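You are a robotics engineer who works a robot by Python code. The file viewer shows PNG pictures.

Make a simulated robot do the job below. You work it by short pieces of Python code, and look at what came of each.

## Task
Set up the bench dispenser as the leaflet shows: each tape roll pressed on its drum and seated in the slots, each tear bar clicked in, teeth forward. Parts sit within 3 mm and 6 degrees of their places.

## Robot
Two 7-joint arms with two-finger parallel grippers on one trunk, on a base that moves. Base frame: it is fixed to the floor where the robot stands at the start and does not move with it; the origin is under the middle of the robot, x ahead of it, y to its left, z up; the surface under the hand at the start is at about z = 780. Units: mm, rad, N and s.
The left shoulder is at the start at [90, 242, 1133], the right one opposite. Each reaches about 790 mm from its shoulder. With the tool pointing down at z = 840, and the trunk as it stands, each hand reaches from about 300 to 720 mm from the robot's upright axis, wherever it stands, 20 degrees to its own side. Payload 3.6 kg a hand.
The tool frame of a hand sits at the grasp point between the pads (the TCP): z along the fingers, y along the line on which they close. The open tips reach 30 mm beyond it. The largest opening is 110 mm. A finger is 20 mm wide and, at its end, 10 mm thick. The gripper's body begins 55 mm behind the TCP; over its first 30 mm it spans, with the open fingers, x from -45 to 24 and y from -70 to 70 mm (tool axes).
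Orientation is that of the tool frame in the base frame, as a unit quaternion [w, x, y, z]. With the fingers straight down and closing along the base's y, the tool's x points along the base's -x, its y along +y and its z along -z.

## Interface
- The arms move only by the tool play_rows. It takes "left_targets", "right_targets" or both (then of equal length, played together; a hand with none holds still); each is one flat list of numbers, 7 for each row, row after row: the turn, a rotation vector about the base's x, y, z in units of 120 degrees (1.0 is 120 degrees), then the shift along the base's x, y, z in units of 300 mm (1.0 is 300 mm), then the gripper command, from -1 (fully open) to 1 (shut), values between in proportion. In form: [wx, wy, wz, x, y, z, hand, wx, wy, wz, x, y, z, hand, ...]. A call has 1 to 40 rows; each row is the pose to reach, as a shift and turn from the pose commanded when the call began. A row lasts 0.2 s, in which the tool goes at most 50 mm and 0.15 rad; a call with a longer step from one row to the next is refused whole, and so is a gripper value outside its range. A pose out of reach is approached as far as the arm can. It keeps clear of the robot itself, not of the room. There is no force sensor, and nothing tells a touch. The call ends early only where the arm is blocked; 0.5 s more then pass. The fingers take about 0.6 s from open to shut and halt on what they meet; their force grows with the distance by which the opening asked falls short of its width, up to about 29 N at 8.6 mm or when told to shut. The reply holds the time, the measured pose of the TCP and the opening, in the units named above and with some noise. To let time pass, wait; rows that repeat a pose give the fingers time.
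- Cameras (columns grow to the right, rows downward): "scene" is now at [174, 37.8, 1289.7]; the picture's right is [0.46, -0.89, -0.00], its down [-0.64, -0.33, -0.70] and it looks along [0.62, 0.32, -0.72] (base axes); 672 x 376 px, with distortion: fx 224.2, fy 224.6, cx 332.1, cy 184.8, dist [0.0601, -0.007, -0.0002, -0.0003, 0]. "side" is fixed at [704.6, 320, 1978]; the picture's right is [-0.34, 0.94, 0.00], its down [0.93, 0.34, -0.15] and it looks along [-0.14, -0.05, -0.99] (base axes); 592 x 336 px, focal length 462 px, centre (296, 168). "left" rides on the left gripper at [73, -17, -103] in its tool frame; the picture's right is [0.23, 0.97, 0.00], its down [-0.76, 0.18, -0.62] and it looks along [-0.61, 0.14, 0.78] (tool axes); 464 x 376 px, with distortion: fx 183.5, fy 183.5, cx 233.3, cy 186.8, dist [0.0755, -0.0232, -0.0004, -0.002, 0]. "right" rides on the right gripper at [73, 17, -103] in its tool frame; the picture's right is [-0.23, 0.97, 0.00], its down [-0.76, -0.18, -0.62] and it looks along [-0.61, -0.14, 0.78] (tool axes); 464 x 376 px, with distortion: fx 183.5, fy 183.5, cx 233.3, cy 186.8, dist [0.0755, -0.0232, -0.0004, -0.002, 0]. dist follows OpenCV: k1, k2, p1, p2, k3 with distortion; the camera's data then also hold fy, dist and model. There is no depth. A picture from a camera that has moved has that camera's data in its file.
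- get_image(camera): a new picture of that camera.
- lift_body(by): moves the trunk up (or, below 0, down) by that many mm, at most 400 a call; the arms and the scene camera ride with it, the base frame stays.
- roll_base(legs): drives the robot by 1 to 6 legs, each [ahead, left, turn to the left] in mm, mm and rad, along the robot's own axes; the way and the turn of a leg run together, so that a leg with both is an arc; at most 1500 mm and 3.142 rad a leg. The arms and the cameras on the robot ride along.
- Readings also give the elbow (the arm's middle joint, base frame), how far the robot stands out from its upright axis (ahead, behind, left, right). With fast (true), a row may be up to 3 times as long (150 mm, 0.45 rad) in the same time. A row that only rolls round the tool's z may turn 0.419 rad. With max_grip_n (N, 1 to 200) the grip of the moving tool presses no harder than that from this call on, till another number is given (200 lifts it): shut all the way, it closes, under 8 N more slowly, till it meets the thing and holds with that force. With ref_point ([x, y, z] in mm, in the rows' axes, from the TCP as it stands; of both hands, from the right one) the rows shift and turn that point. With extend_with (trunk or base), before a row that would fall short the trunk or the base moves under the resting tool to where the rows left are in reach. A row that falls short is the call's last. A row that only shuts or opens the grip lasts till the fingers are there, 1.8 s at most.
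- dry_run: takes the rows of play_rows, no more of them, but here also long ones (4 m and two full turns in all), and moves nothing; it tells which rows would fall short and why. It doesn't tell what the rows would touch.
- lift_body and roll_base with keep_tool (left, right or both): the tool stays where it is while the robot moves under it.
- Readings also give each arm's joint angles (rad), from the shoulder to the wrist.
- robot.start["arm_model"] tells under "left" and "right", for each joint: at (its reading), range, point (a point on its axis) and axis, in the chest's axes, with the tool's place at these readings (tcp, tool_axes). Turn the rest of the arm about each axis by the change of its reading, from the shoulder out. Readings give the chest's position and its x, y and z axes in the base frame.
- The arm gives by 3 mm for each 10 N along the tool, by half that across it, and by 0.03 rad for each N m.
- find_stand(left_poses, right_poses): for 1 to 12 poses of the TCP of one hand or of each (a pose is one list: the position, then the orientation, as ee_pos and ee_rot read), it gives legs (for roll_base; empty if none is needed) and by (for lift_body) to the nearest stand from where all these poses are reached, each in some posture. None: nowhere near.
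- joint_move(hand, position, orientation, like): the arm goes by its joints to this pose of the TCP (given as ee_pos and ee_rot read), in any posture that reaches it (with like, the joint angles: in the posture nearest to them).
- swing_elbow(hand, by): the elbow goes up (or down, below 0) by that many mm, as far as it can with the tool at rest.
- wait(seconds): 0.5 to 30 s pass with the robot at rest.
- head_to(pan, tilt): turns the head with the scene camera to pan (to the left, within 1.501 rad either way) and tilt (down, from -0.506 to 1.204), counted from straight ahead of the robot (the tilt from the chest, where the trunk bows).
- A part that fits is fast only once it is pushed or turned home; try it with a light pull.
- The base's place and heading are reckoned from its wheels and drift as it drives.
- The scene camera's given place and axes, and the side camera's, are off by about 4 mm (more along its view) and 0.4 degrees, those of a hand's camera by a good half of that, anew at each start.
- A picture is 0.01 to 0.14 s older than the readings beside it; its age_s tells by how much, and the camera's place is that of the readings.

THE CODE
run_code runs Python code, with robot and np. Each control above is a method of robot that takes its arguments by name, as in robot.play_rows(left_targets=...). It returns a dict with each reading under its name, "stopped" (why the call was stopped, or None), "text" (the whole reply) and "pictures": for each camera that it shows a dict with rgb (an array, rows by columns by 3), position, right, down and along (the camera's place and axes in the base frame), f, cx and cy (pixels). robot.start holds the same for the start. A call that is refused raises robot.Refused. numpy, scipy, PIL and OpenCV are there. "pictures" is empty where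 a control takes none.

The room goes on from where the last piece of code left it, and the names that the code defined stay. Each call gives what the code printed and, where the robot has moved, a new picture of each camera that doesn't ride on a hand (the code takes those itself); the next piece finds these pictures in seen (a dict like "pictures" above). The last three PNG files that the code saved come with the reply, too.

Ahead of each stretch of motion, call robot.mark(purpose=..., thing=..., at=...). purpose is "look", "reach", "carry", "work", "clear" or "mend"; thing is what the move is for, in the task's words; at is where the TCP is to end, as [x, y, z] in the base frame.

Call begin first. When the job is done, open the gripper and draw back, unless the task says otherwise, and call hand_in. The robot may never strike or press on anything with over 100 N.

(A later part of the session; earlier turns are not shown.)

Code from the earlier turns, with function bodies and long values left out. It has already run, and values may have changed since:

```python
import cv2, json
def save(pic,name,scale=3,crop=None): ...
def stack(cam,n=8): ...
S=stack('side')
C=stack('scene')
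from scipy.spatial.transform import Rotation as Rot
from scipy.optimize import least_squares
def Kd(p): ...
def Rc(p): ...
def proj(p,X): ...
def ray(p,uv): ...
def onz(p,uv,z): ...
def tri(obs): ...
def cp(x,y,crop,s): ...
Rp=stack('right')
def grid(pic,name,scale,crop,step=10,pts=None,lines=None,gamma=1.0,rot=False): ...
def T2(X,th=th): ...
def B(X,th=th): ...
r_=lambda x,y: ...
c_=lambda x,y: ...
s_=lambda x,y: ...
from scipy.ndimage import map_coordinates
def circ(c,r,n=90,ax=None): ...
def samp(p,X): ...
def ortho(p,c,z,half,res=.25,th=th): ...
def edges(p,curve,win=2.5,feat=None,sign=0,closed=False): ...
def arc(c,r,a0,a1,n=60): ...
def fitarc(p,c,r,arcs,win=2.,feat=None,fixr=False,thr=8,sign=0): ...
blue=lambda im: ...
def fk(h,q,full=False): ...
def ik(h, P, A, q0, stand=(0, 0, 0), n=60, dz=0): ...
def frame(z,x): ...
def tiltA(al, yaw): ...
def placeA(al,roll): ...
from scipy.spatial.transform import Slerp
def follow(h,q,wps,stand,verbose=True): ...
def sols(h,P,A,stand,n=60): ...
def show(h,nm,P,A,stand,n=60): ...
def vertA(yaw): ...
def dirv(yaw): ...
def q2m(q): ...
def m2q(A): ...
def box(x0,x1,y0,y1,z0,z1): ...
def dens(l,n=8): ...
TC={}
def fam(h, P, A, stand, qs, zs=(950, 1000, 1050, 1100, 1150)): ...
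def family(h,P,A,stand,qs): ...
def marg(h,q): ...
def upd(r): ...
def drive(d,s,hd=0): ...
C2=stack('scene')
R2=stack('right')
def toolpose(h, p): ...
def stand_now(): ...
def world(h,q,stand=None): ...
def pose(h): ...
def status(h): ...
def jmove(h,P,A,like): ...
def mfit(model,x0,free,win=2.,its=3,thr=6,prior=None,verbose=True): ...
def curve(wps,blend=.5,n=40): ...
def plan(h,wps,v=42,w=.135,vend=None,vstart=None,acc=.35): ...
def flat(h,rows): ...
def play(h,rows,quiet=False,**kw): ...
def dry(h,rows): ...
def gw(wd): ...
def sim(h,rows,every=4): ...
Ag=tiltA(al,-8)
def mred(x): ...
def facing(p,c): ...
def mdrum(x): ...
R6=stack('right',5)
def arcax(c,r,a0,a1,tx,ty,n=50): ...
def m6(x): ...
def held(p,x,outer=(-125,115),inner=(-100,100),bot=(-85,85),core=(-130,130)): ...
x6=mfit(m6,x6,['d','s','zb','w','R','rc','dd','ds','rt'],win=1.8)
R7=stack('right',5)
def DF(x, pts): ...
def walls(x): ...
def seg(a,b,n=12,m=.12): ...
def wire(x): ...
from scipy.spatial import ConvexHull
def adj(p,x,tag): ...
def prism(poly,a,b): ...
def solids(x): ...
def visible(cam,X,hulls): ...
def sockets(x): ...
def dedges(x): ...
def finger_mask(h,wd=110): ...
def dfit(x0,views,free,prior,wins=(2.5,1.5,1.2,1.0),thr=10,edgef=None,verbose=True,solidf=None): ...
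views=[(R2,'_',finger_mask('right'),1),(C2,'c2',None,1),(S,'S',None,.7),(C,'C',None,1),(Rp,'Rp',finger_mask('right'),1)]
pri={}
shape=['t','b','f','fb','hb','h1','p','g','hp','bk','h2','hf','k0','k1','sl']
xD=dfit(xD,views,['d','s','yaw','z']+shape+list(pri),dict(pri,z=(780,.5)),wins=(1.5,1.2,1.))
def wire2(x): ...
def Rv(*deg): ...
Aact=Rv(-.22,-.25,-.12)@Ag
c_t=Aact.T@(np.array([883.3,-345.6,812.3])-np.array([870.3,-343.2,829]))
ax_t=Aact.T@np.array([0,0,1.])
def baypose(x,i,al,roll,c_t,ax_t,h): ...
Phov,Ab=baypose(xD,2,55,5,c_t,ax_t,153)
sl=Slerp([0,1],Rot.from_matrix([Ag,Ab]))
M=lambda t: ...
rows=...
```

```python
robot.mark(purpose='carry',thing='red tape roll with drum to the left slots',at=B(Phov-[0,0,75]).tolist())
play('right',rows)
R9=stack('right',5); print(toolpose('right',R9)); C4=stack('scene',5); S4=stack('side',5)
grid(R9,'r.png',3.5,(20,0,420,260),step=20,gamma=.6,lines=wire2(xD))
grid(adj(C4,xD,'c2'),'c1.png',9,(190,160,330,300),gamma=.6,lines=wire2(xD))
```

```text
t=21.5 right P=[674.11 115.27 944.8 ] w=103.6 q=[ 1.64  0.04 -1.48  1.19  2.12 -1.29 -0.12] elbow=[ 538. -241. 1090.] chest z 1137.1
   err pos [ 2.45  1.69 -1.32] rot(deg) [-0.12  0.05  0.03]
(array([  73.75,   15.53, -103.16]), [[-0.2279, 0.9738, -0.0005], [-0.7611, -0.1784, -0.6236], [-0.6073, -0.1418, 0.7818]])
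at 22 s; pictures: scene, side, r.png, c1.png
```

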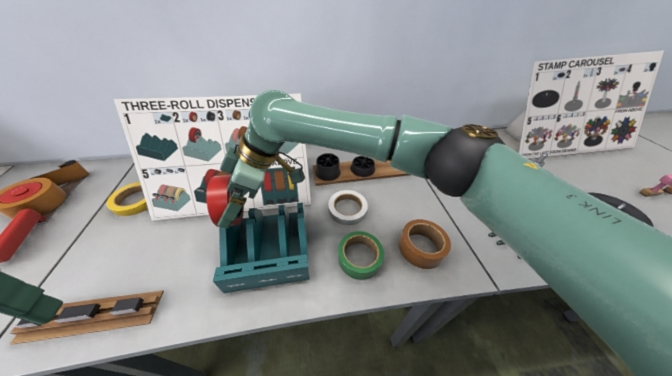

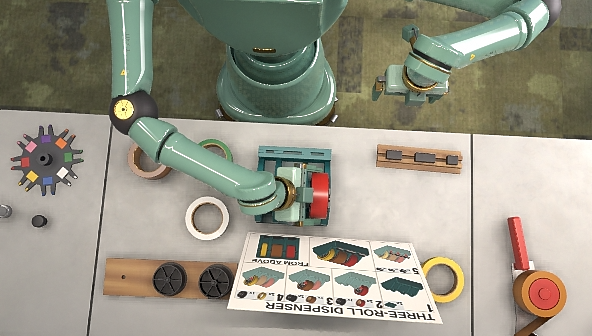

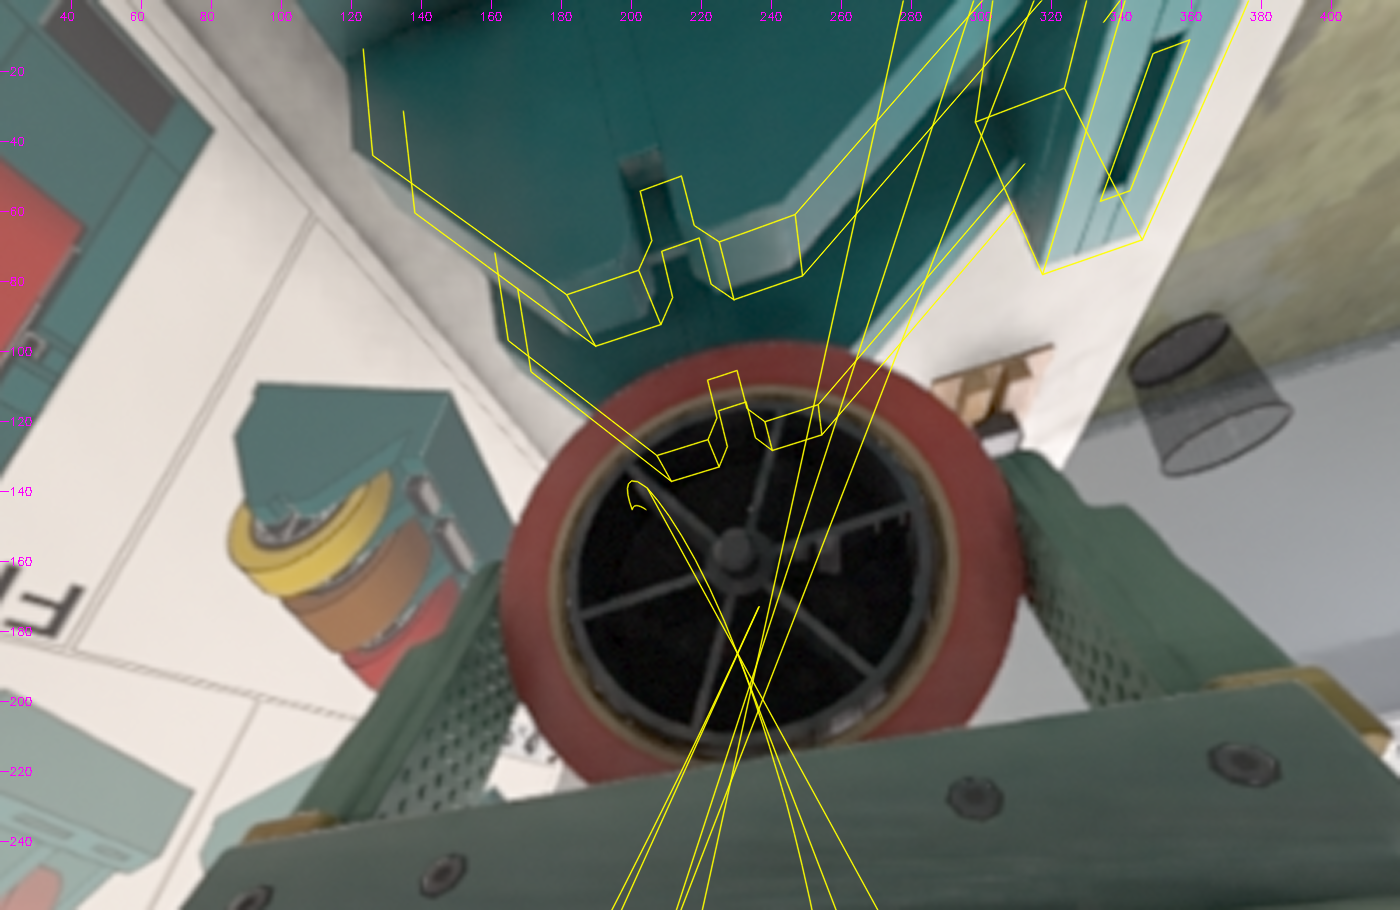

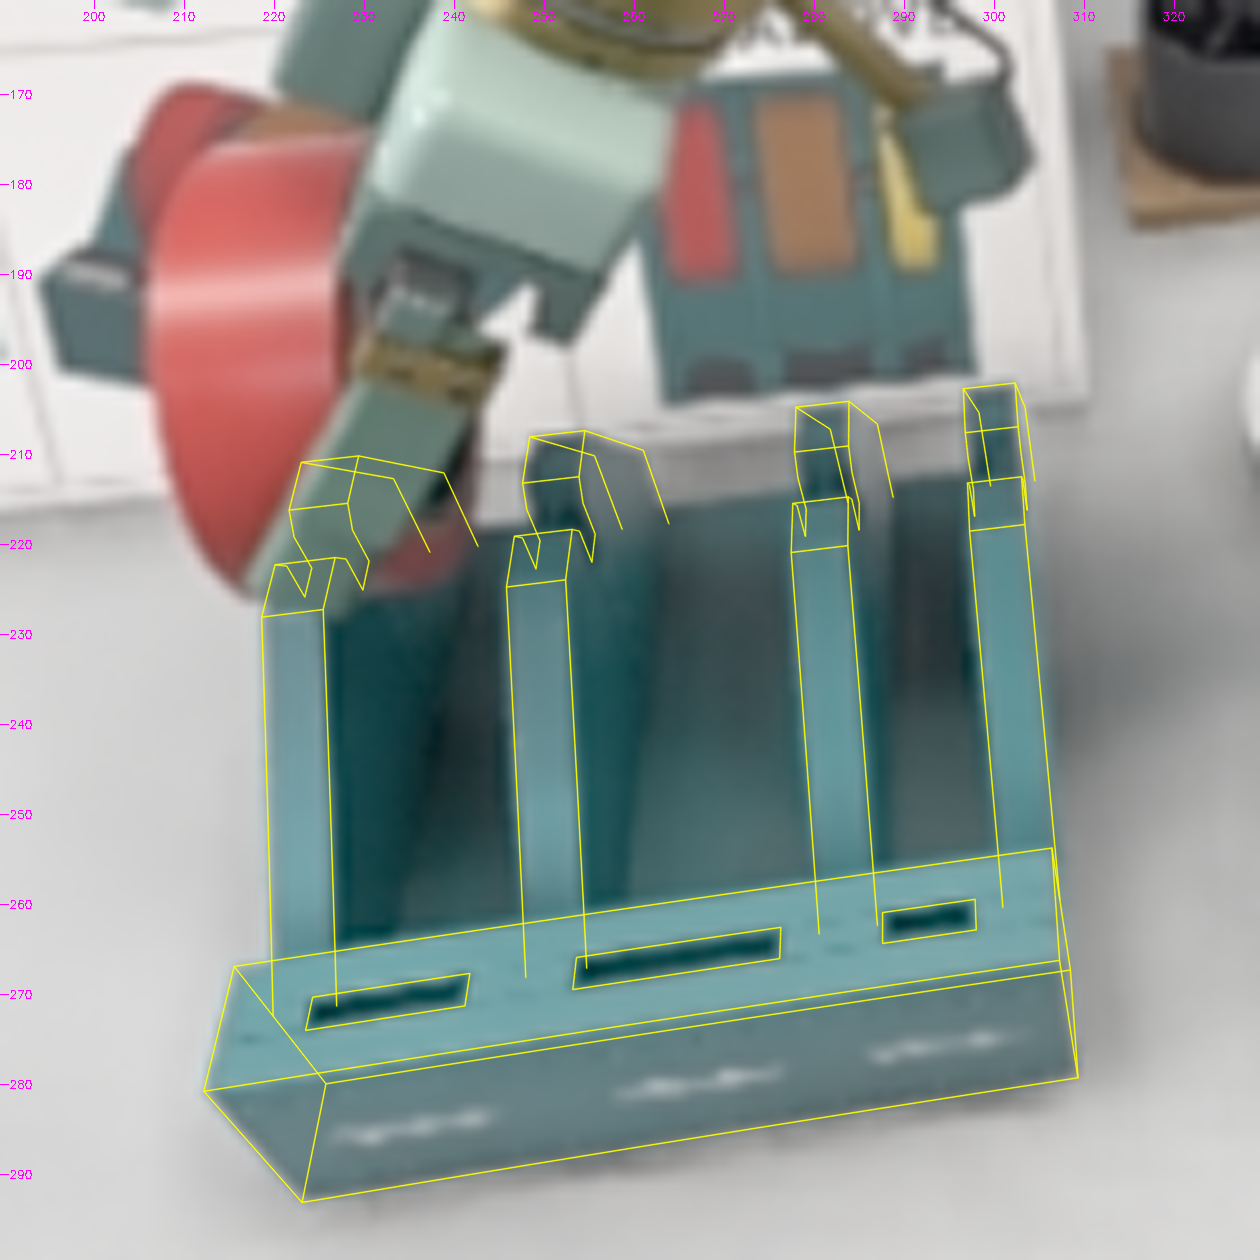

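```python
_proj=proj
def clipl(p,L):
    out=[]
    for l in L:
        Y=(l-p['position'])@Rc(p).T; ok=(Y[:,2]>10)&(np.hypot(Y[:,0],Y[:,1])<1.7*Y[:,2])
        idx=np.where(ok)[0]
        for part in np.split(idx,np.where(np.diff(idx)>1)[0]+1):
            if len(part)>1: out.append(l[part])
    return out
def fovok(p,X): Y=(X-p['position'])@Rc(p).T; return (Y[:,2]>10)&(np.hypot(Y[:,0],Y[:,1])<1.7*Y[:,2])
_vis=visible
mk=finger_mask('right',103); mk=mk.copy(); cv2.circle(mk,(237,170),79,1,-1)
import inspect
def dfit(x0,views,free,prior,wins=(2.5,1.5,1.2,1.0),thr=10,edgef=None,verbose=True,solidf=None):
    edgef=edgef or (lambda x:[DF(x,e) for e in dedges(x)]); solidf=solidf or solids
    x=dict(x0)
    for win in wins:
        H=[ConvexHull(s).equations for s in solidf(x)]; E=edgef(x); X=np.vstack(E); obs=[]
        for p,tag,mask,wt in views:
            pp=adj(p,x,tag); pp=dict(pp); pp['rgb']=255*(np.clip(pp['rgb'],0,255)/255)**.7
            from scipy.ndimage import spline_filter
            q=proj(pp,X); T=np.vstack([np.gradient(proj(pp,e),axis=0) for e in E]); T/=np.linalg.norm(T,axis=1)[:,None]+1e-12; n_=np.c_[T[:,1],-T[:,0]]
            u=np.arange(-win-.6,win+.61,.1); P=(q[:,None,:]+u[None,:,None]*n_[:,None,:]).clip(-10,1000)
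            pr=np.stack([map_coordinates(pp['rgb'][...,k],[P[...,1],P[...,0]],order=3,mode='nearest') for k in range(3)],-1)
            g=np.linalg.norm(pr[:,12:]-pr[:,:-12],axis=-1); uu=u[6:-6]; i=g.argmax(1); w_=g.max(1)*((i>0)&(i<len(uu)-1)); e_=q+uu[i][:,None]*n_
            hh,ww=p['rgb'].shape[:2]; ok=visible(pp['position'],X,H)&(w_>thr)&(q[:,0]>3)&(q[:,0]<ww-4)&(q[:,1]>3)&(q[:,1]<hh-4)&fovok(pp,X)
            if mask is not None: ok&=mask[q[:,1].clip(0,hh-1).astype(int),q[:,0].clip(0,ww-1).astype(int)]==0
            obs.append((ok,e_[ok],n_[ok]))
        def f(v):
            y=dict(x);y.update(zip(free,v)); X=np.vstack(edgef(y)); res=[]
            for (p,tag,mask,wt),(ok,e_,n_) in zip(views,obs): res.append(wt*((proj(adj(p,y,tag),X[ok])-e_)*n_).sum(1))
            res.append([(y[k]-a)/b for k,(a,b) in prior.items()]); return np.concatenate(res)
        s=least_squares(f,[x[k] for k in free],loss='soft_l1',f_scale=.35,max_nfev=25); x.update(zip(free,s.x))
    if verbose: print({k:round(float(x[k]),2) for k in free},'rms',np.std(s.fun).round(2),[int(o[0].sum()) for o in obs])
    return x
x9=dict(xD,d=671.5,s=-19.5,z=779.5)
x9=dfit(x9,[(R9,'_',mk,1)],['d','s','z','yaw'],{'yaw':(-.8,.5)},wins=(4,3,2,1.2),thr=6)
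grid(R9,'r.png',5,(105,0,385,140),step=20,gamma=.55,lines=clipl(R9,wire2(x9)))
grid(R9,'r2.png',12,(170,25,270,110),step=10,gamma=.5)
```

```text
{'d': 672.13, 's': -21.7, 'z': 781.34, 'yaw': -0.67} rms 0.46 [145]
at 22 s; pictures: r.png, r2.png
```

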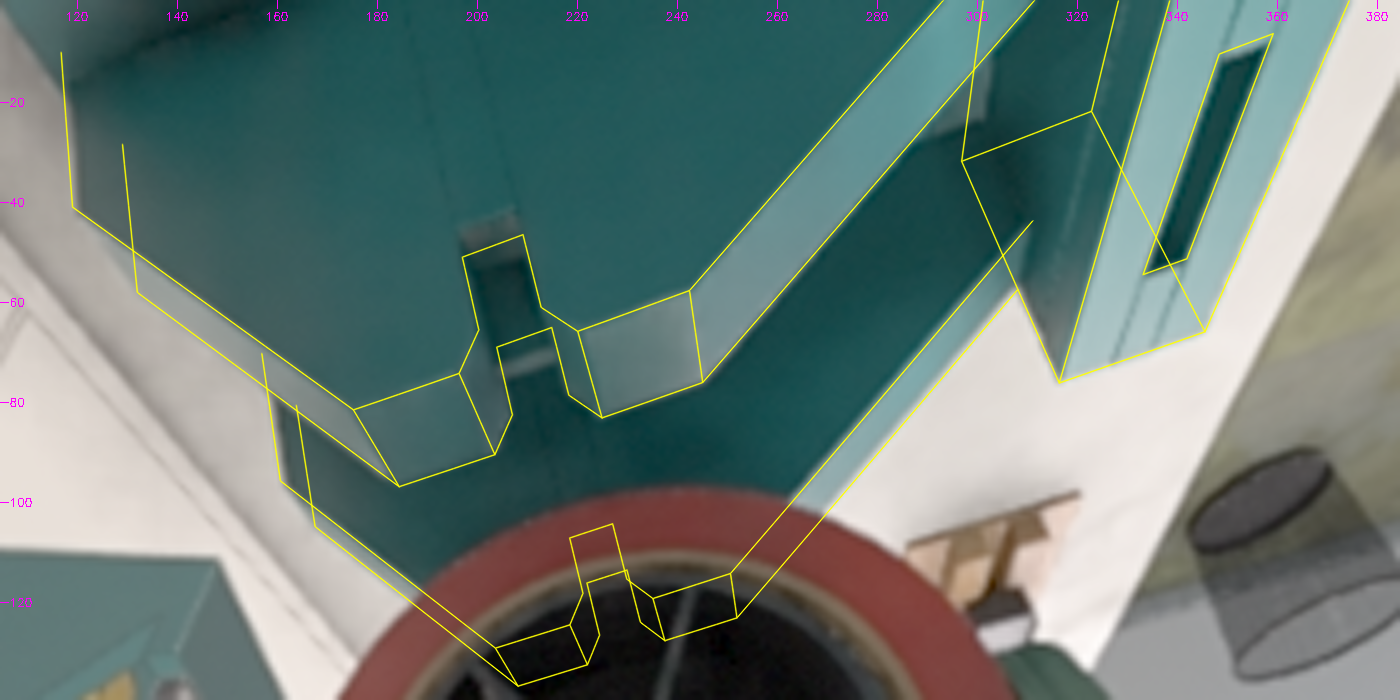

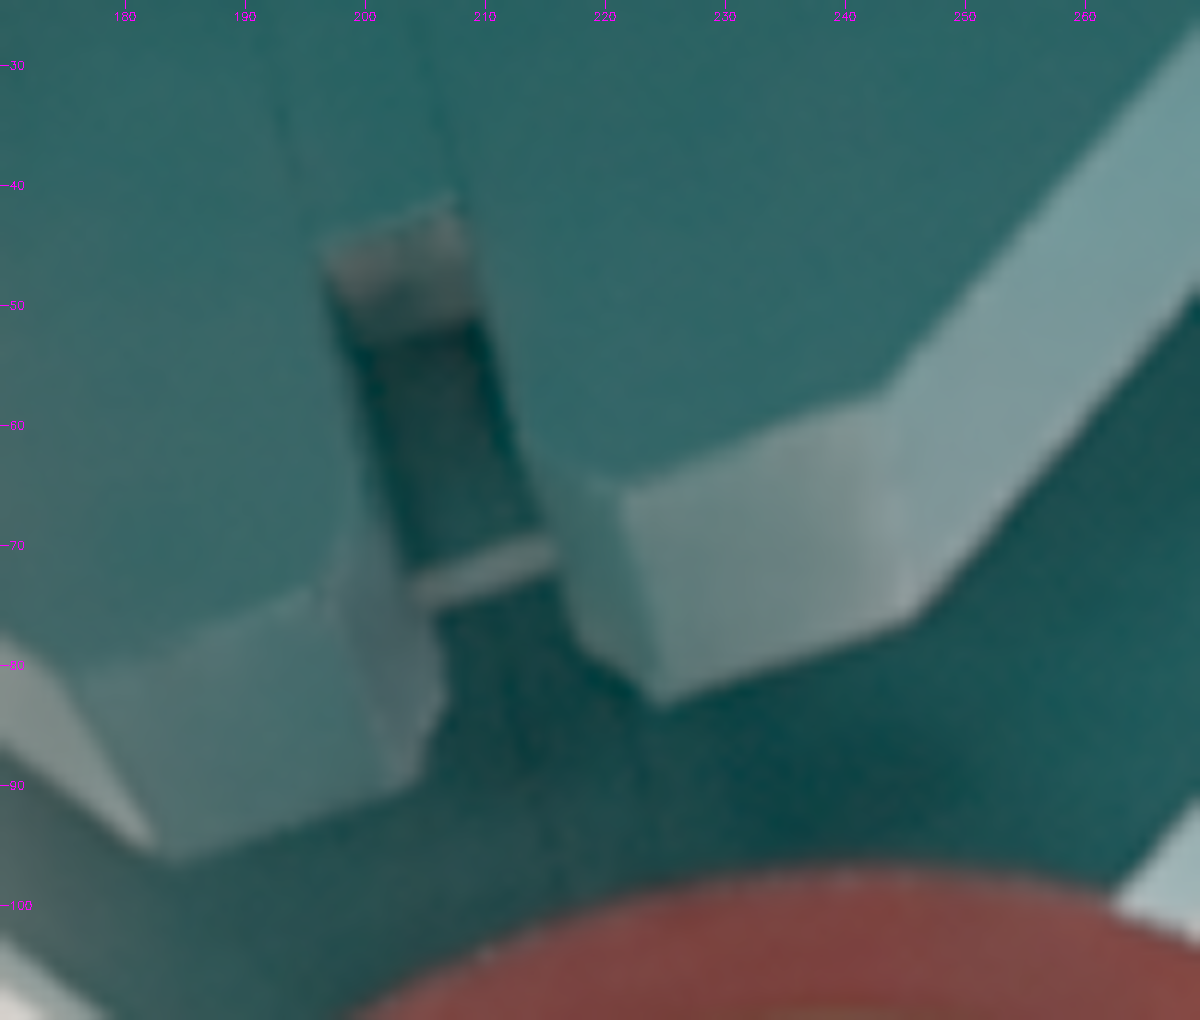

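```python
def ring(c,ax,r,a0,a1,n=50):
    # circle about horizontal-ish axis ax; angle 0 = down, + toward +d
    ax=np.array(ax,float)/np.linalg.norm(ax); e1=np.array([0,0,-1.]); e1-=ax*(e1@ax); e1/=np.linalg.norm(e1); e2=np.cross(ax,e1); e2*=np.sign(e2[0])
    t=np.radians(np.linspace(a0,a1,n)); return B(np.array(c)+r*(np.outer(np.cos(t),e1)+np.outer(np.sin(t),e2)))
def axv(x): return Rv(x['rx'],0,x['rz'])@np.array([0,-1.,0])
def mh(p):
    def m(x):
        c=np.array([x['d'],x['s'],x['z']]); a=axv(x)
        return [(p,ring(c,a,x['R'],-125,115,80)),(p,ring(c,a,x['rc'],-130,130,80)),(p,ring(c+a*x['pr'],a,x['rr'],-180,180,80))]
    return m
# drum rim in R7 (on the board) and R6
def m67(x): return [(R6,arc((882.8,-345.67,833),x['rr'],-120,120)),(R7,arc((x['d'],x['s'],x['z']),x['rr'],-180,180,90))]
x67=mfit(m67,dict(rr=33.3,d=884,s=-344.5,z=833),['rr','d','s','z'],win=1.5)
print('drum top below camera in R7',T2(R7['position'])[2]-x67['z'],'roll top below camera',T2(R6['position'])[2]-x6['zb']-x6['w'])
Pa,Aa=pose('right')
# carry the R6 fit along with the camera
c6=Rc(R6)@(B((x6['d'],x6['s'],x6['zb']+x6['w']))-R6['position']); c9=T2(R9['position']+Rc(R9).T@c6); a9=T2(Rc(R9).T@(Rc(R6)@[0,0,1.])); print(c9,a9*57.3)
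xh=dict(d=c9[0],s=c9[1],z=c9[2],rx=0,rz=-.8,R=x6['R'],rc=x6['rc'],rr=x67['rr'],pr=2.5)
xh=mfit(mh(R9),xh,['d','s','z','pr'],win=1.5,thr=4)
xh2=mfit(mh(R9),xh,['d','s','z','pr','rx','rz'],win=1.5,thr=4)
W=walls(x9); print('bay faces',T2(DF(x9,[(0,W[2][1],72),(0,W[3][0],72)])))
grid(R9,'r.png',7,(150,85,325,230),step=20,gamma=.5,lines=[m[1] for m in mh(R9)(xh)])
xs=dict(xD); ca=np.array([xh['d'],xh['s'],xh['z']])-[x9['d']-xD['d'],x9['s']-xD['s'],x9['z']-xD['z']]
grid(adj(S4,xD,'S'),'s1.png',14,(285,160,345,232),gamma=.7,lines=wire2(xD)+[ring(ca,axv(xh),52.6,-180,180),ring(ca-36*axv(xh),axv(xh),52.6,-180,180)])
```

```text
{'rr': (34.1, 0.09), 'd': (883.19, 0.16), 's': (-344.53, 0.05), 'z': (833.91, 0.32)} rms 0.19 110
drum top below camera in R7 114.78763376967402 roll top below camera 118.36160007792854
[673.76 114.03 931.64] [ -0.72 -57.3    0.3 ]
{'d': (673.71, 0.07), 's': (113.68, 0.19), 'z': (931.68, 0.18), 'pr': (2.79, 0.22)} rms 0.39 235
{'d': (673.77, 0.08), 's': (114.24, 0.15), 'z': (931.86, 0.08), 'pr': (3.1, 0.17), 'rx': (-1.35, 0.22), 'rz': (-0.71, 0.23)} rms 0.28 235
bay faces [[672.54 104.85 853.34]
 [673.03 147.23 853.34]]
at 22 s; pictures: r.png, s1.png
```

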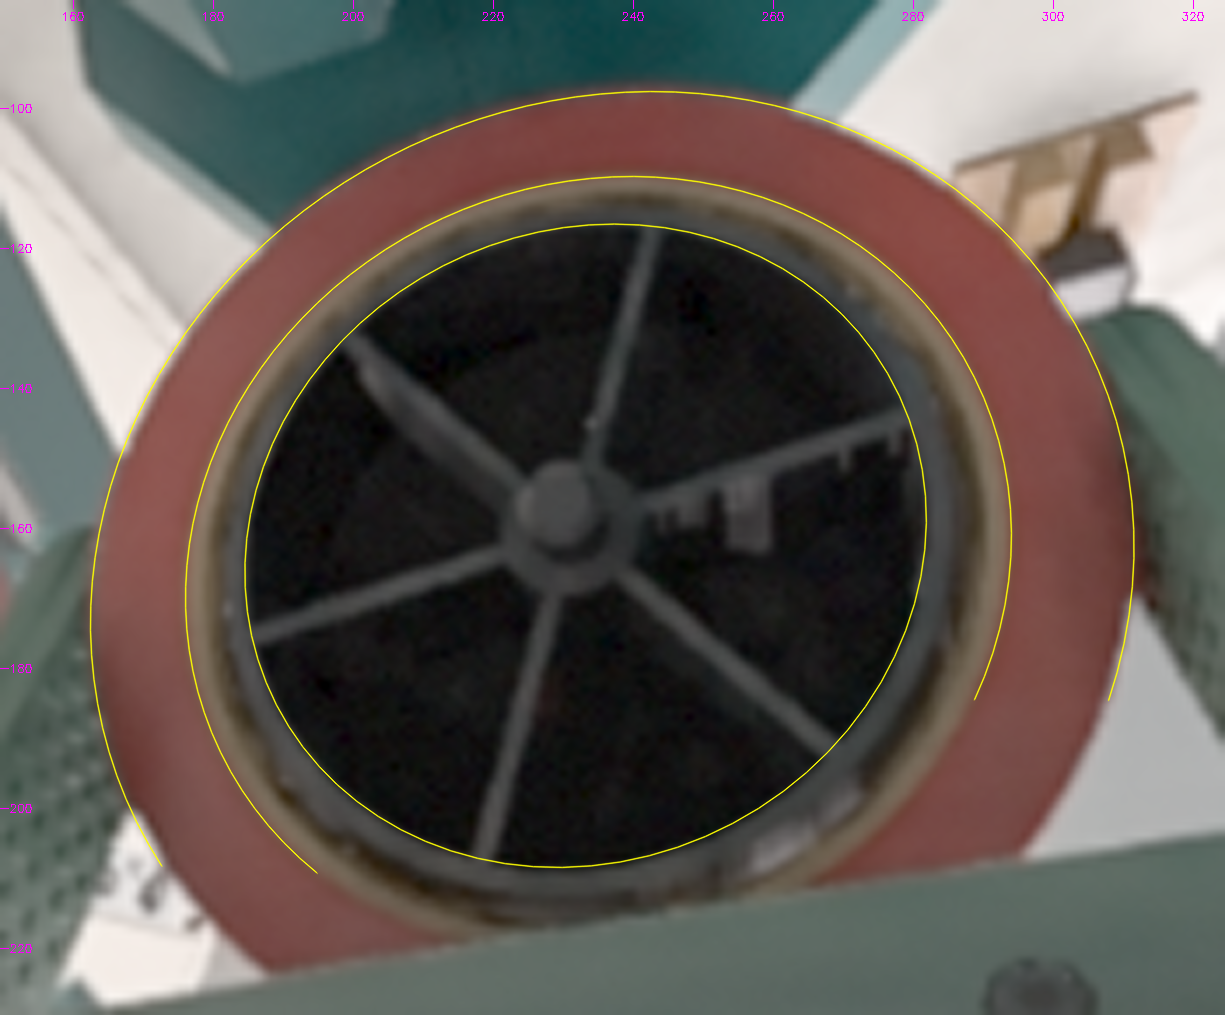

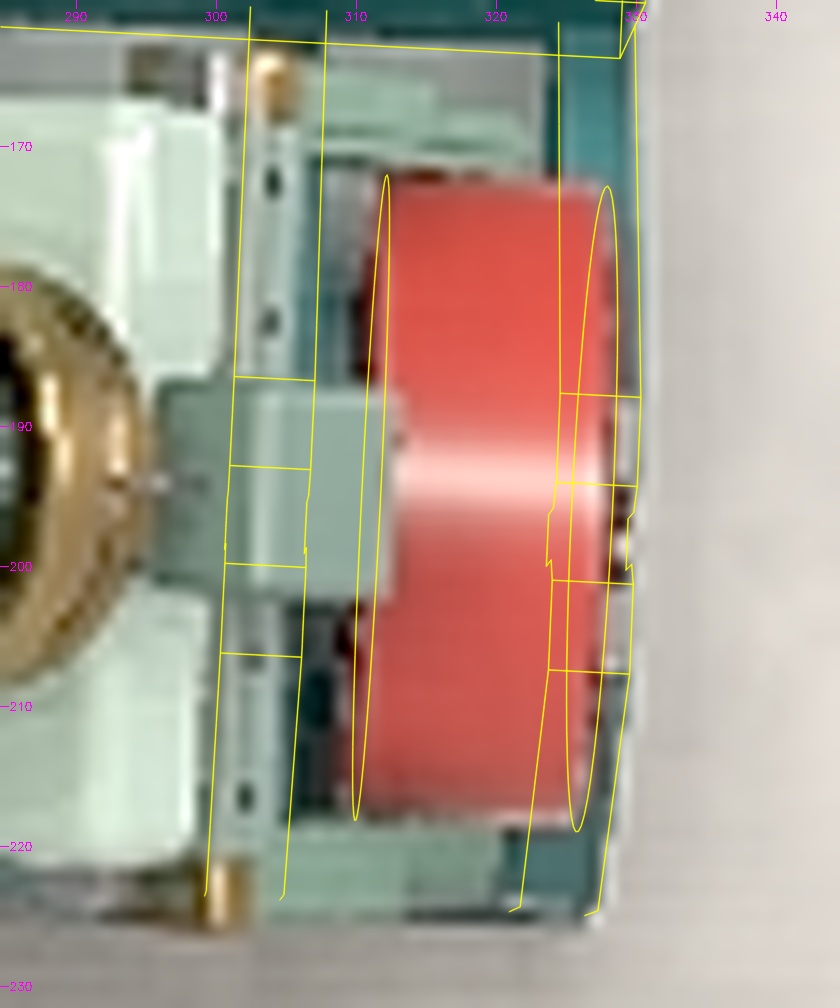

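```python
cen0=Phov+Ab@c_t
Ab2=Rv(1.1,0,0)@Ab
at=lambda dd,ds,dz:(cen0+[dd,ds,dz]-Ab2@c_t,Ab2,1)
rows=[at(-.6,-4,-1),at(-.9,-6,-4),at(-.9,-6.1,-9),at(-.9,-6.1,-14),at(-.9,-6.1,-18),at(-.9,-5.2,-20),at(-.9,-4.8,-22),at(-.9,-4.8,-26),at(-.9,-4.8,-30),at(-.9,-4.8,-33)]
play('right',rows)
R10=stack('right',5); print(T2(R10['position'])-T2(R9['position']))
x10=dfit(x9,[(R10,'_',mk,1)],['d','s','z','yaw'],{'yaw':(-.8,.5)},wins=(3,2,1.2),thr=6)
dc=T2(R10['position'])-T2(R9['position'])
xh10=mfit(mh(R10),dict(xh2,d=xh2['d']+dc[0],s=xh2['s']+dc[1],z=xh2['z']+dc[2]-2,rx=0),['d','s','z','pr','rx','rz'],win=2.5,thr=4,its=4)
print('bay faces',T2(DF(x10,[(0,W[2][1],72),(0,W[3][0],72)])))
grid(R10,'r.png',4,(60,0,400,240),step=20,gamma=.55,lines=clipl(R10,wire2(x10)))
```

```text
t=23.9 right P=[671.68 108.27 912.9 ] w=103.6 q=[ 1.56  0.07 -1.48  1.22  2.06 -1.23 -0.16] elbow=[ 535. -249. 1071.] chest z 1137.1
   err pos [ 0.92 -0.25  0.11] rot(deg) [ 0.08  0.11 -0.03]
[ -4.18  -6.23 -35.5 ]
{'d': 671.24, 's': -21.28, 'z': 781.2, 'yaw': -0.7} rms 0.39 [130]
{'d': (670.31, 0.25), 's': (112.8, 0.71), 'z': (895.52, 0.61), 'pr': (9.39, 0.84), 'rx': (-2.7, 1.98), 'rz': (0.71, 0.88)} rms 0.6 111
bay faces [[671.67 105.28 853.2 ]
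 [672.19 147.65 853.2 ]]
at 24 s; pictures: scene, side, r.png
```

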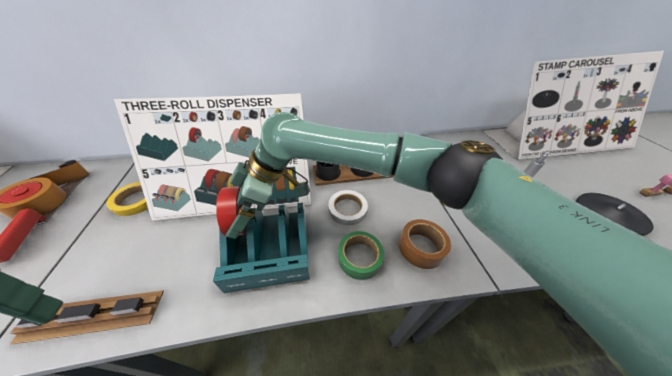

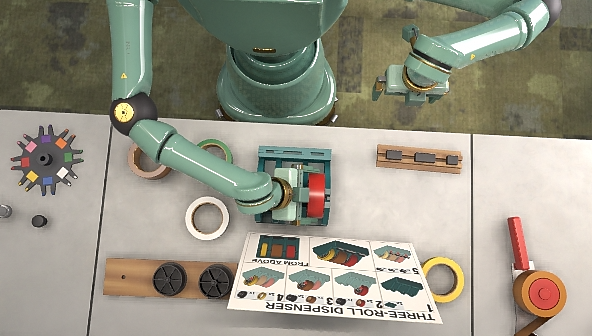

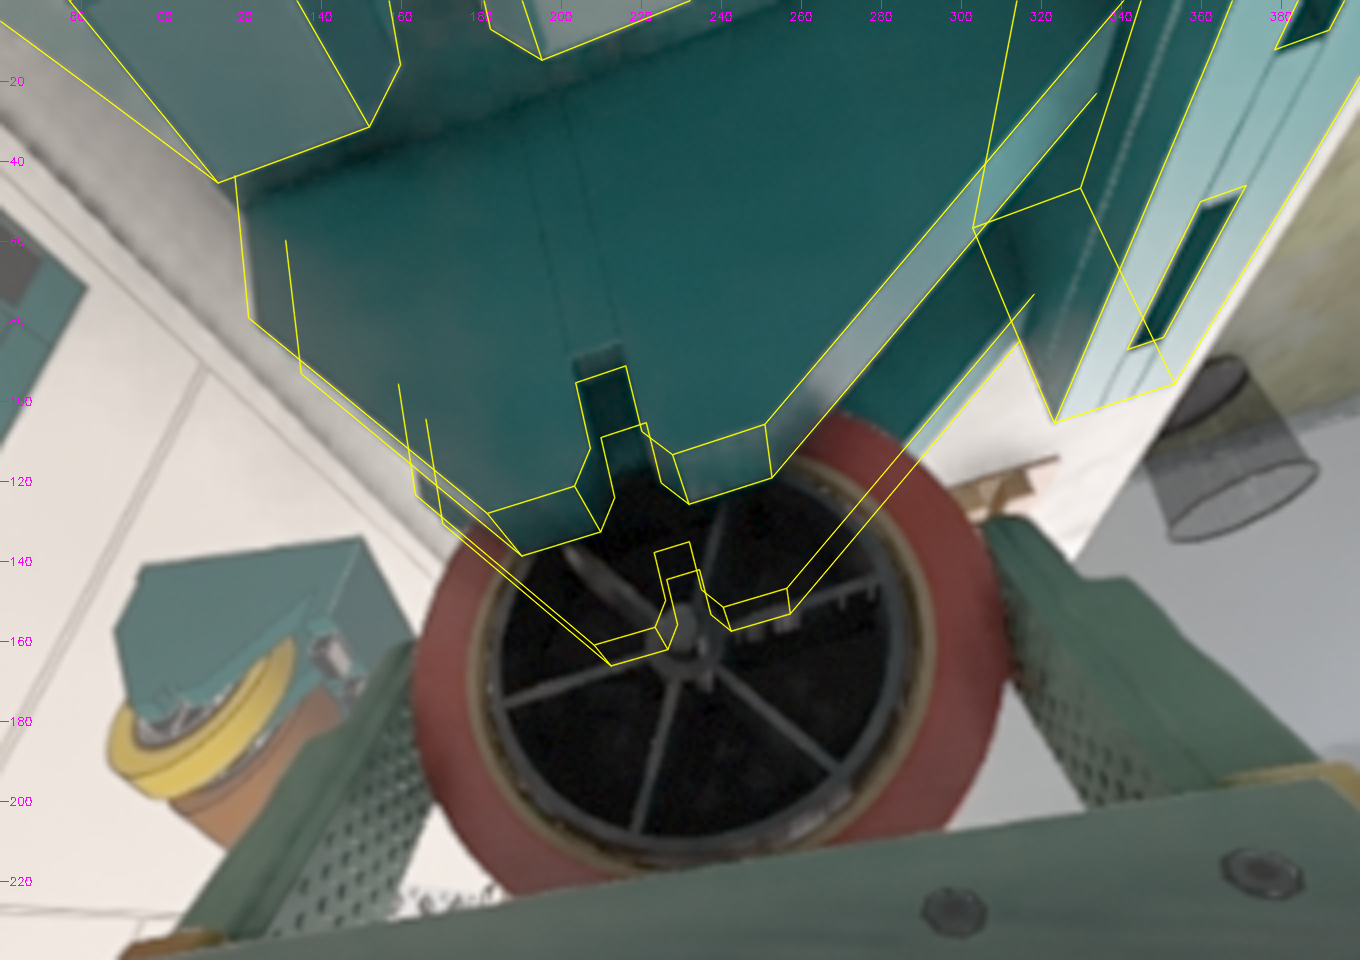

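```python
def carry(pa,pb,X): return T2(pb['position']+Rc(pb).T@(Rc(pa)@(B(X)-pa['position'])))
c10=carry(R9,R10,(xh2['d'],xh2['s'],xh2['z'])); print(c10,'height over table',c10[2]-x10['z'])
dz=-33-(c10[2]-x10['z']-71.7); dd=-.9+(671.8-c10[0]); print(dd,dz)
rows=plan('right',[at(dd,-4.8,-40),at(dd,-4.8,dz-1.5)],v=9,vend=(4,8))
robot.mark(purpose='carry',thing='red tape roll seated in the left slots',at=B(rows[-1][0]).tolist())
play('right',rows)
R11=stack('right',5); print(T2(R11['position'])-T2(R10['position']),carry(R9,R11,(xh2['d'],xh2['s'],xh2['z'])))
grid(R11,'r.png',4,(60,0,400,240),step=20,gamma=.55)
C5=stack('scene',4); grid(C5,'c1.png',9,(190,160,330,300),gamma=.6)
```

```text
[669.77 109.24 898.99] height over table 117.79121100433053
1.1264105634292947 -79.09121100433053
t=26.2 right P=[673.14 107.6  866.6 ] w=103.6 q=[ 1.47  0.05 -1.49  1.15  2.   -1.18 -0.25] elbow=[ 531. -245. 1047.] chest z 1137.2
   err pos [ 0.36 -0.93  1.4 ] rot(deg) [-0.18 -0.01  0.19]
[  2.13  -0.89 -45.5 ] [671.85 108.3  853.34]
at 26 s; pictures: scene, side, r.png, c1.png
```

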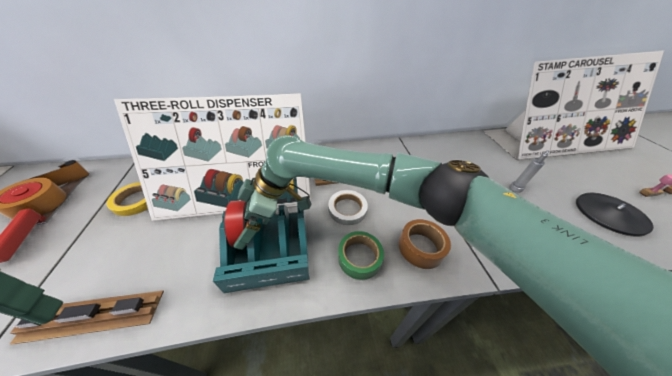

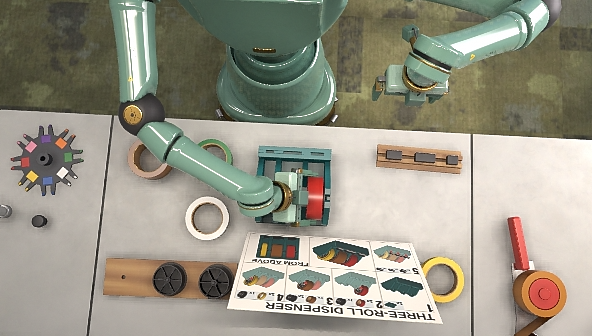

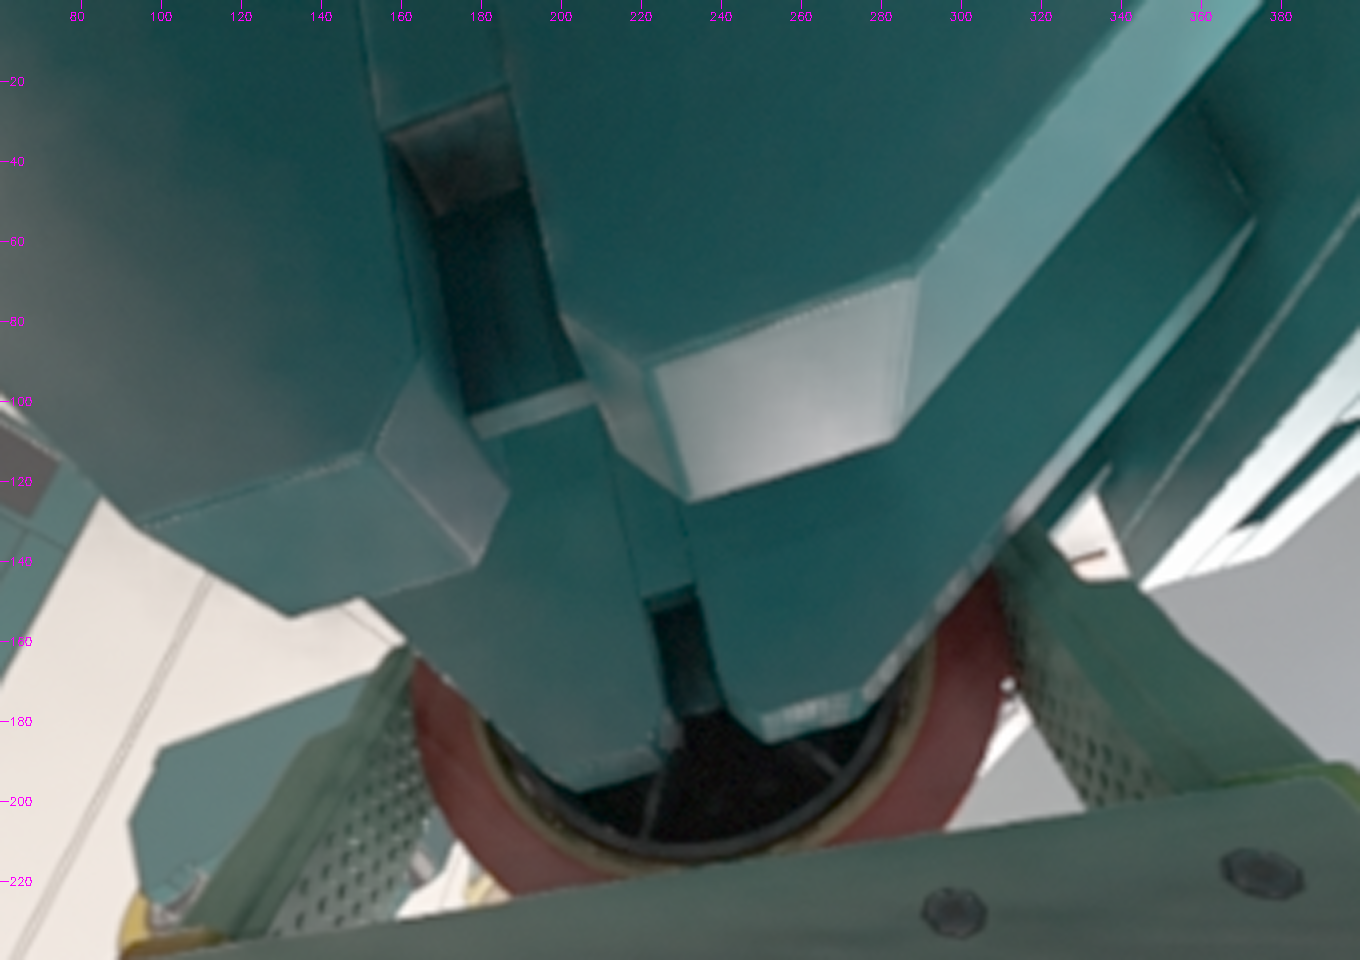

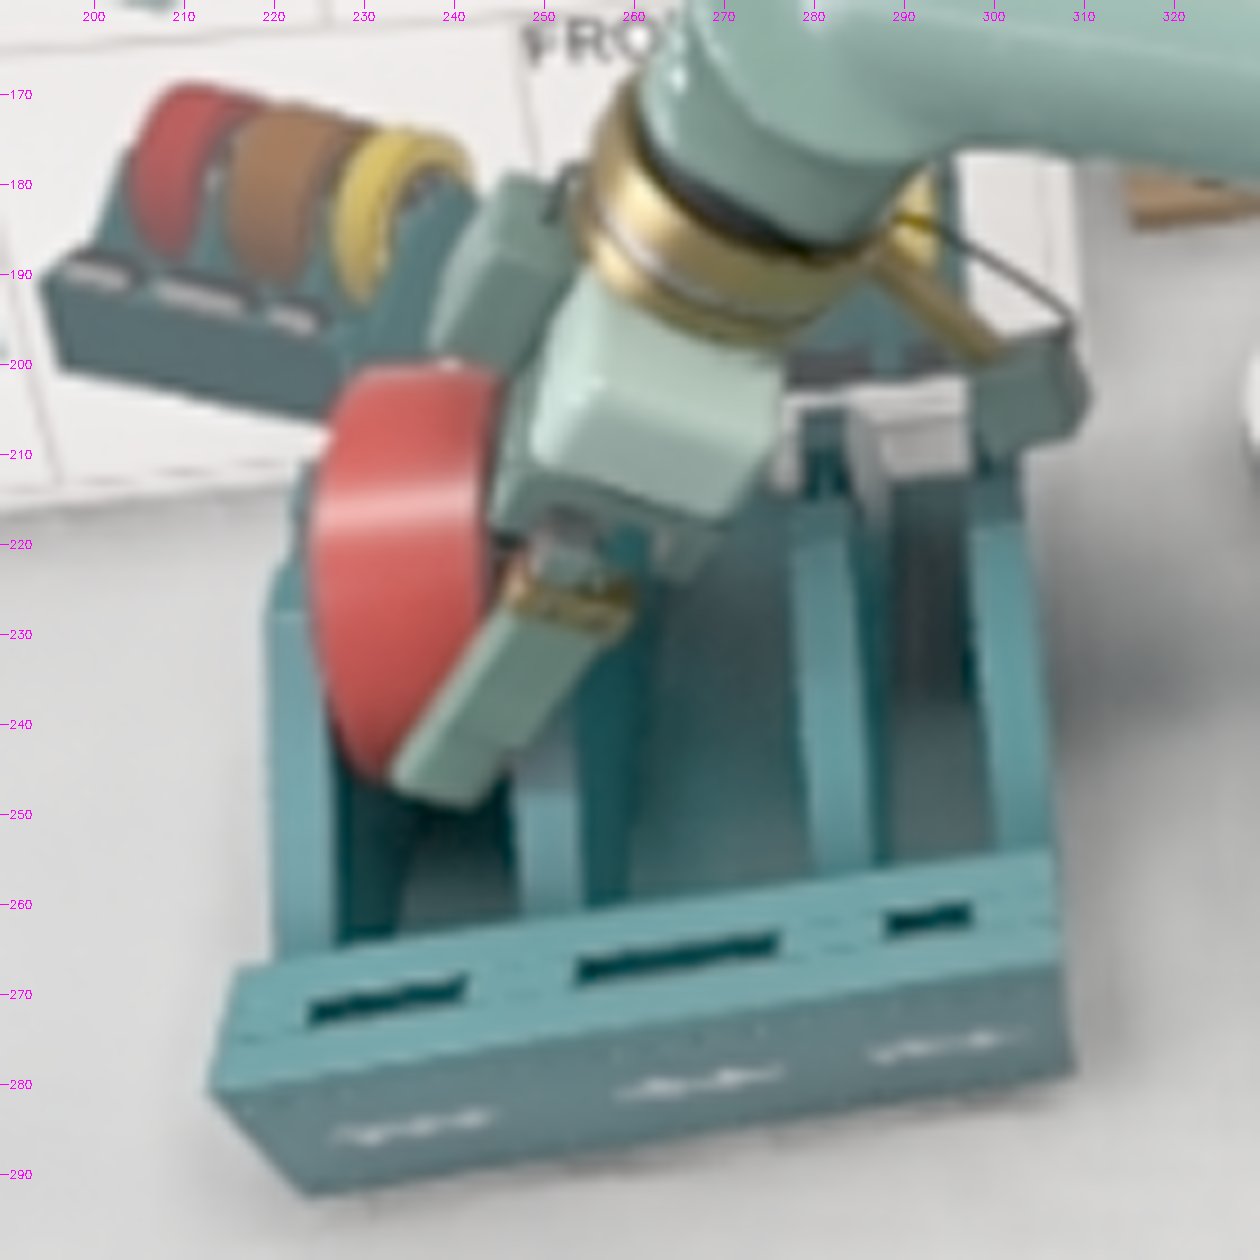

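```python
def dedges2(x):
    E=dedges(x)
    for a,b in walls(x)[1:3]:
        E+=[seg((-x['sw'],a,x['hs']),(x['sw'],a,x['hs']),6,.2)]
        for sg in(-1,1): E+=[seg((sg*x['sw'],a,x['hs']),(sg*x['sw'],a,x['hp']-6),6,.2)]
    return [DF(x,e) for e in E]
mk2=finger_mask('right',103)
x11=dict(x10,hs=68,sw=4.5)
x11=dfit(x11,[(R11,'_',mk2,1)],['d','s','z','yaw','hs','sw'],{'yaw':(-.7,.3)},wins=(4,3,2,1.2),thr=6,edgef=dedges2)
c11=carry(R9,R11,(xh2['d'],xh2['s'],xh2['z'])); print('axle over table',c11[2]-x11['z'],'d',c11[0]-T2(DF(x11,[(0,130,0)]))[0][0],'roll face to wall',c11[1]-T2(DF(x11,[(0,W[2][1],0)]))[0][1])
a11=T2(Rc(R11).T@Rc(R9)@B(axv(xh2)))
grid(R11,'r.png',4,(60,0,400,240),step=20,gamma=.55,lines=clipl(R11,wire2(x11)+[ring(c11,a11,52.6,-180,180),ring(c11+3*a11,a11,34.1,-180,180),ring(c11+8*a11,a11,3.8,-180,180)]))
# pin size from R7
for uv in [(571,528),(634,528)]: print(T2(onz(R7,cp(*uv,(130,70),6),839)))
```

```text
{'d': 670.65, 's': -21.72, 'z': 782.54, 'yaw': -0.85, 'hs': 68.26, 'sw': 4.46} rms 0.48 [171]
axle over table 70.79757863968359 d 0.6292693766658886 roll face to wall 3.4616215946999773
[ 883.88 -341.28  839.  ]
[ 881.36 -347.97  839.  ]
at 26 s; pictures: r.png
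```

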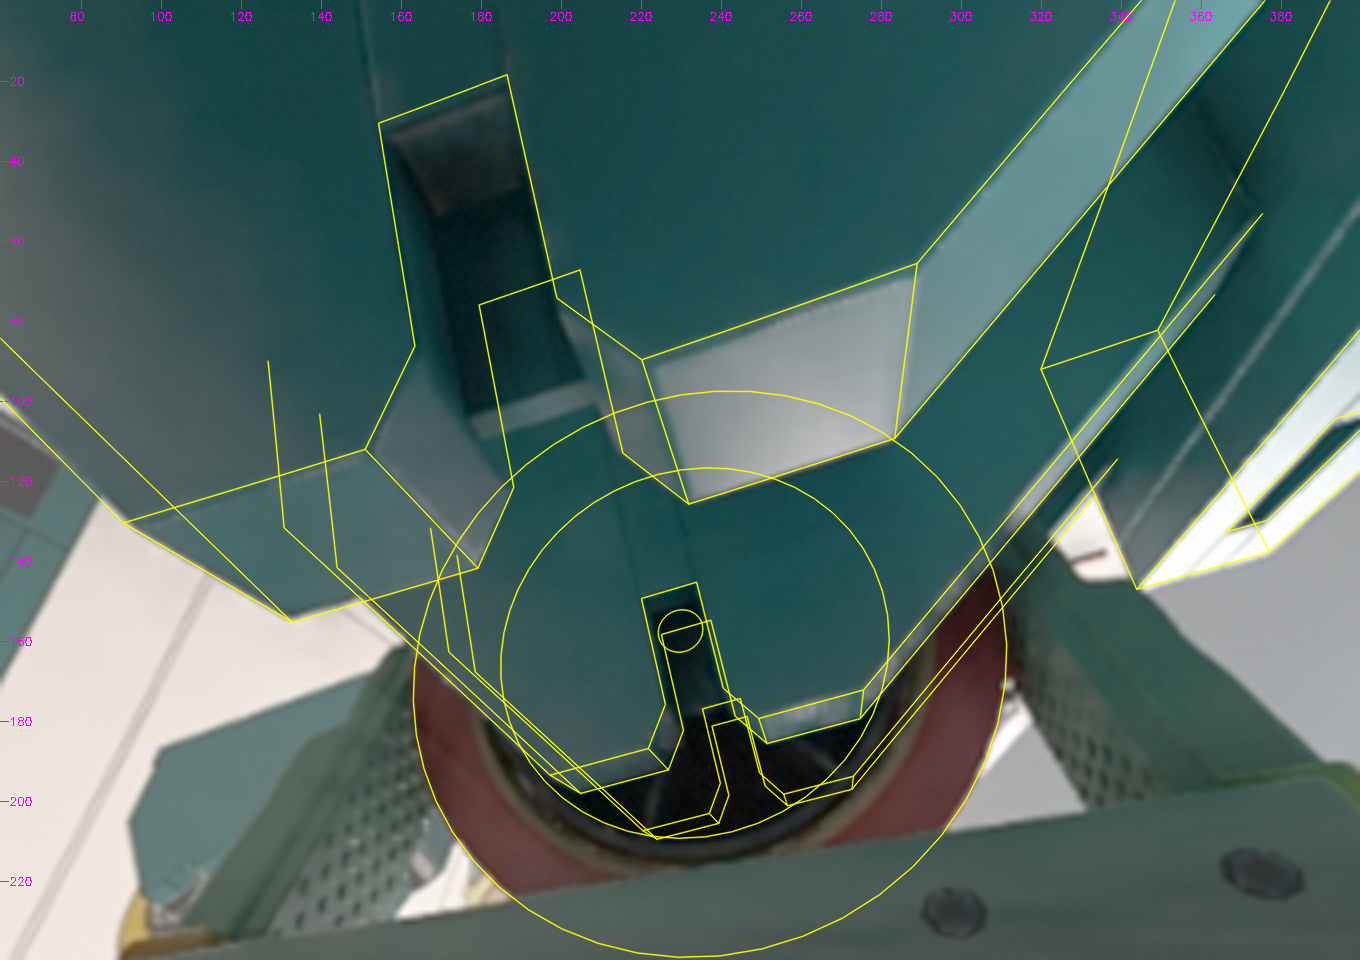

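```python
def mbr(x):
    c=(x['d'],x['s'],x['z']); a=facing(R2,c)
    return [(R2,arc(c,x['R'],a-80,a+80)),(R2,arc((c[0],c[1],780),x['R'],a+110,a+250)),(R2,arc(c,41.9,a+100,a+260))]
xb=mfit(mbr,dict(d=582,s=-299,z=828,R=53),['d','s','z','R'],win=2)
SR=stand_now()
for yaw in (0,15,30,45,60,80):
    A=tiltA(55,yaw); Pg_=np.array([581,-300,810])-18*A[:,2]
    for nm,P in (('grasp',Pg_),('pre',Pg_-45*A[:,2]+[0,0,35])):
        seen_=[]
        for qs in ([.5,1.3,-1.2,2.2,.2,-.8,-1.5],[.5,1.3,-1.0,2.0,2.0,-.6,-2.9],[.5,1.3,-1.0,2.0,-1.2,-.4,0]):
            f=[o for o in family('right',P,A,SR,qs) if 1000<o[1][2]<1130 and o[0][5]<0]
            seen_+=f
        if seen_:
            b=min(seen_,key=lambda o:abs(o[1][2]-1070)); print(yaw,nm,b[0],b[1].round())
        else: print(yaw,nm,None)
for yaw in (25,35,45):
    A=tiltA(55,yaw); f=family('right',np.array([885,-107,830])-18*A[:,2],A,SR,[1.4,.5,-1.6,1.2,.8,-.6,-2.])
    for z in (1000,1050,1100):
        b=min(f,key=lambda o:abs(o[1][2]-z)); print('drumL',yaw,b[0],b[1].round())
```

```text
{'d': (577.7, 0.48), 's': (-291.67, 1.46), 'z': (835.05, 3.49), 'R': (50.37, 1.19)} rms 0.5 166
0 grasp [ 1.37  1.23 -2.06  2.38  0.12 -1.37 -0.92] [ 338. -542. 1070.]
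0 pre None
15 grasp [ 0.93  1.39 -1.55  2.33 -0.06 -0.85 -1.34] [ 281. -558. 1070.]
15 pre None
30 grasp [ 0.36  1.43 -0.9   2.23  0.06 -0.39 -1.87] [ 253. -562. 1071.]
30 pre [ 2.16  1.8  -2.53  2.41  0.68 -0.41 -2.47] [ 181. -563. 1090.]
45 grasp [ 1.59  1.45 -2.15  2.1  -1.47 -0.01 -0.55] [ 282. -563. 1107.]
45 pre None
60 grasp None
60 pre None
80 grasp None
80 pre None
drumL 25 [ 1.31  0.37 -1.35  1.11  0.86 -0.61 -2.41] [ 499. -344. 1004.]
drumL 25 [ 1.54  0.36 -1.81  1.11  0.79 -0.43 -2.05] [ 519. -344. 1057.]
drumL 25 [ 1.7   0.29 -2.15  1.11  0.58 -0.31 -1.59] [ 531. -327. 1097.]
drumL 35 [ 1.33  0.38 -1.36  1.02  1.3  -0.5  -2.98] [ 501. -347. 1011.]
drumL 35 [ 1.53  0.37 -1.79  1.02  1.41 -0.27 -2.85] [ 517. -347. 1056.]
drumL 35 [ 1.71  0.29 -2.21  1.02  1.41 -0.04 -2.61] [ 531. -328. 1099.]
drumL 45 [ 1.25  0.32 -1.11  0.87 -1.8   0.68 -0.79] [ 498. -332.  995.]
drumL 45 [ 1.51  0.35 -1.75  0.87 -1.03  0.39 -0.88] [ 518. -340. 1051.]
drumL 45 [ 1.73  0.24 -2.35  0.87  0.35  0.31 -1.72] [ 534. -314. 1101.]
at 26 s; pictures: none, as the robot has not moved
```

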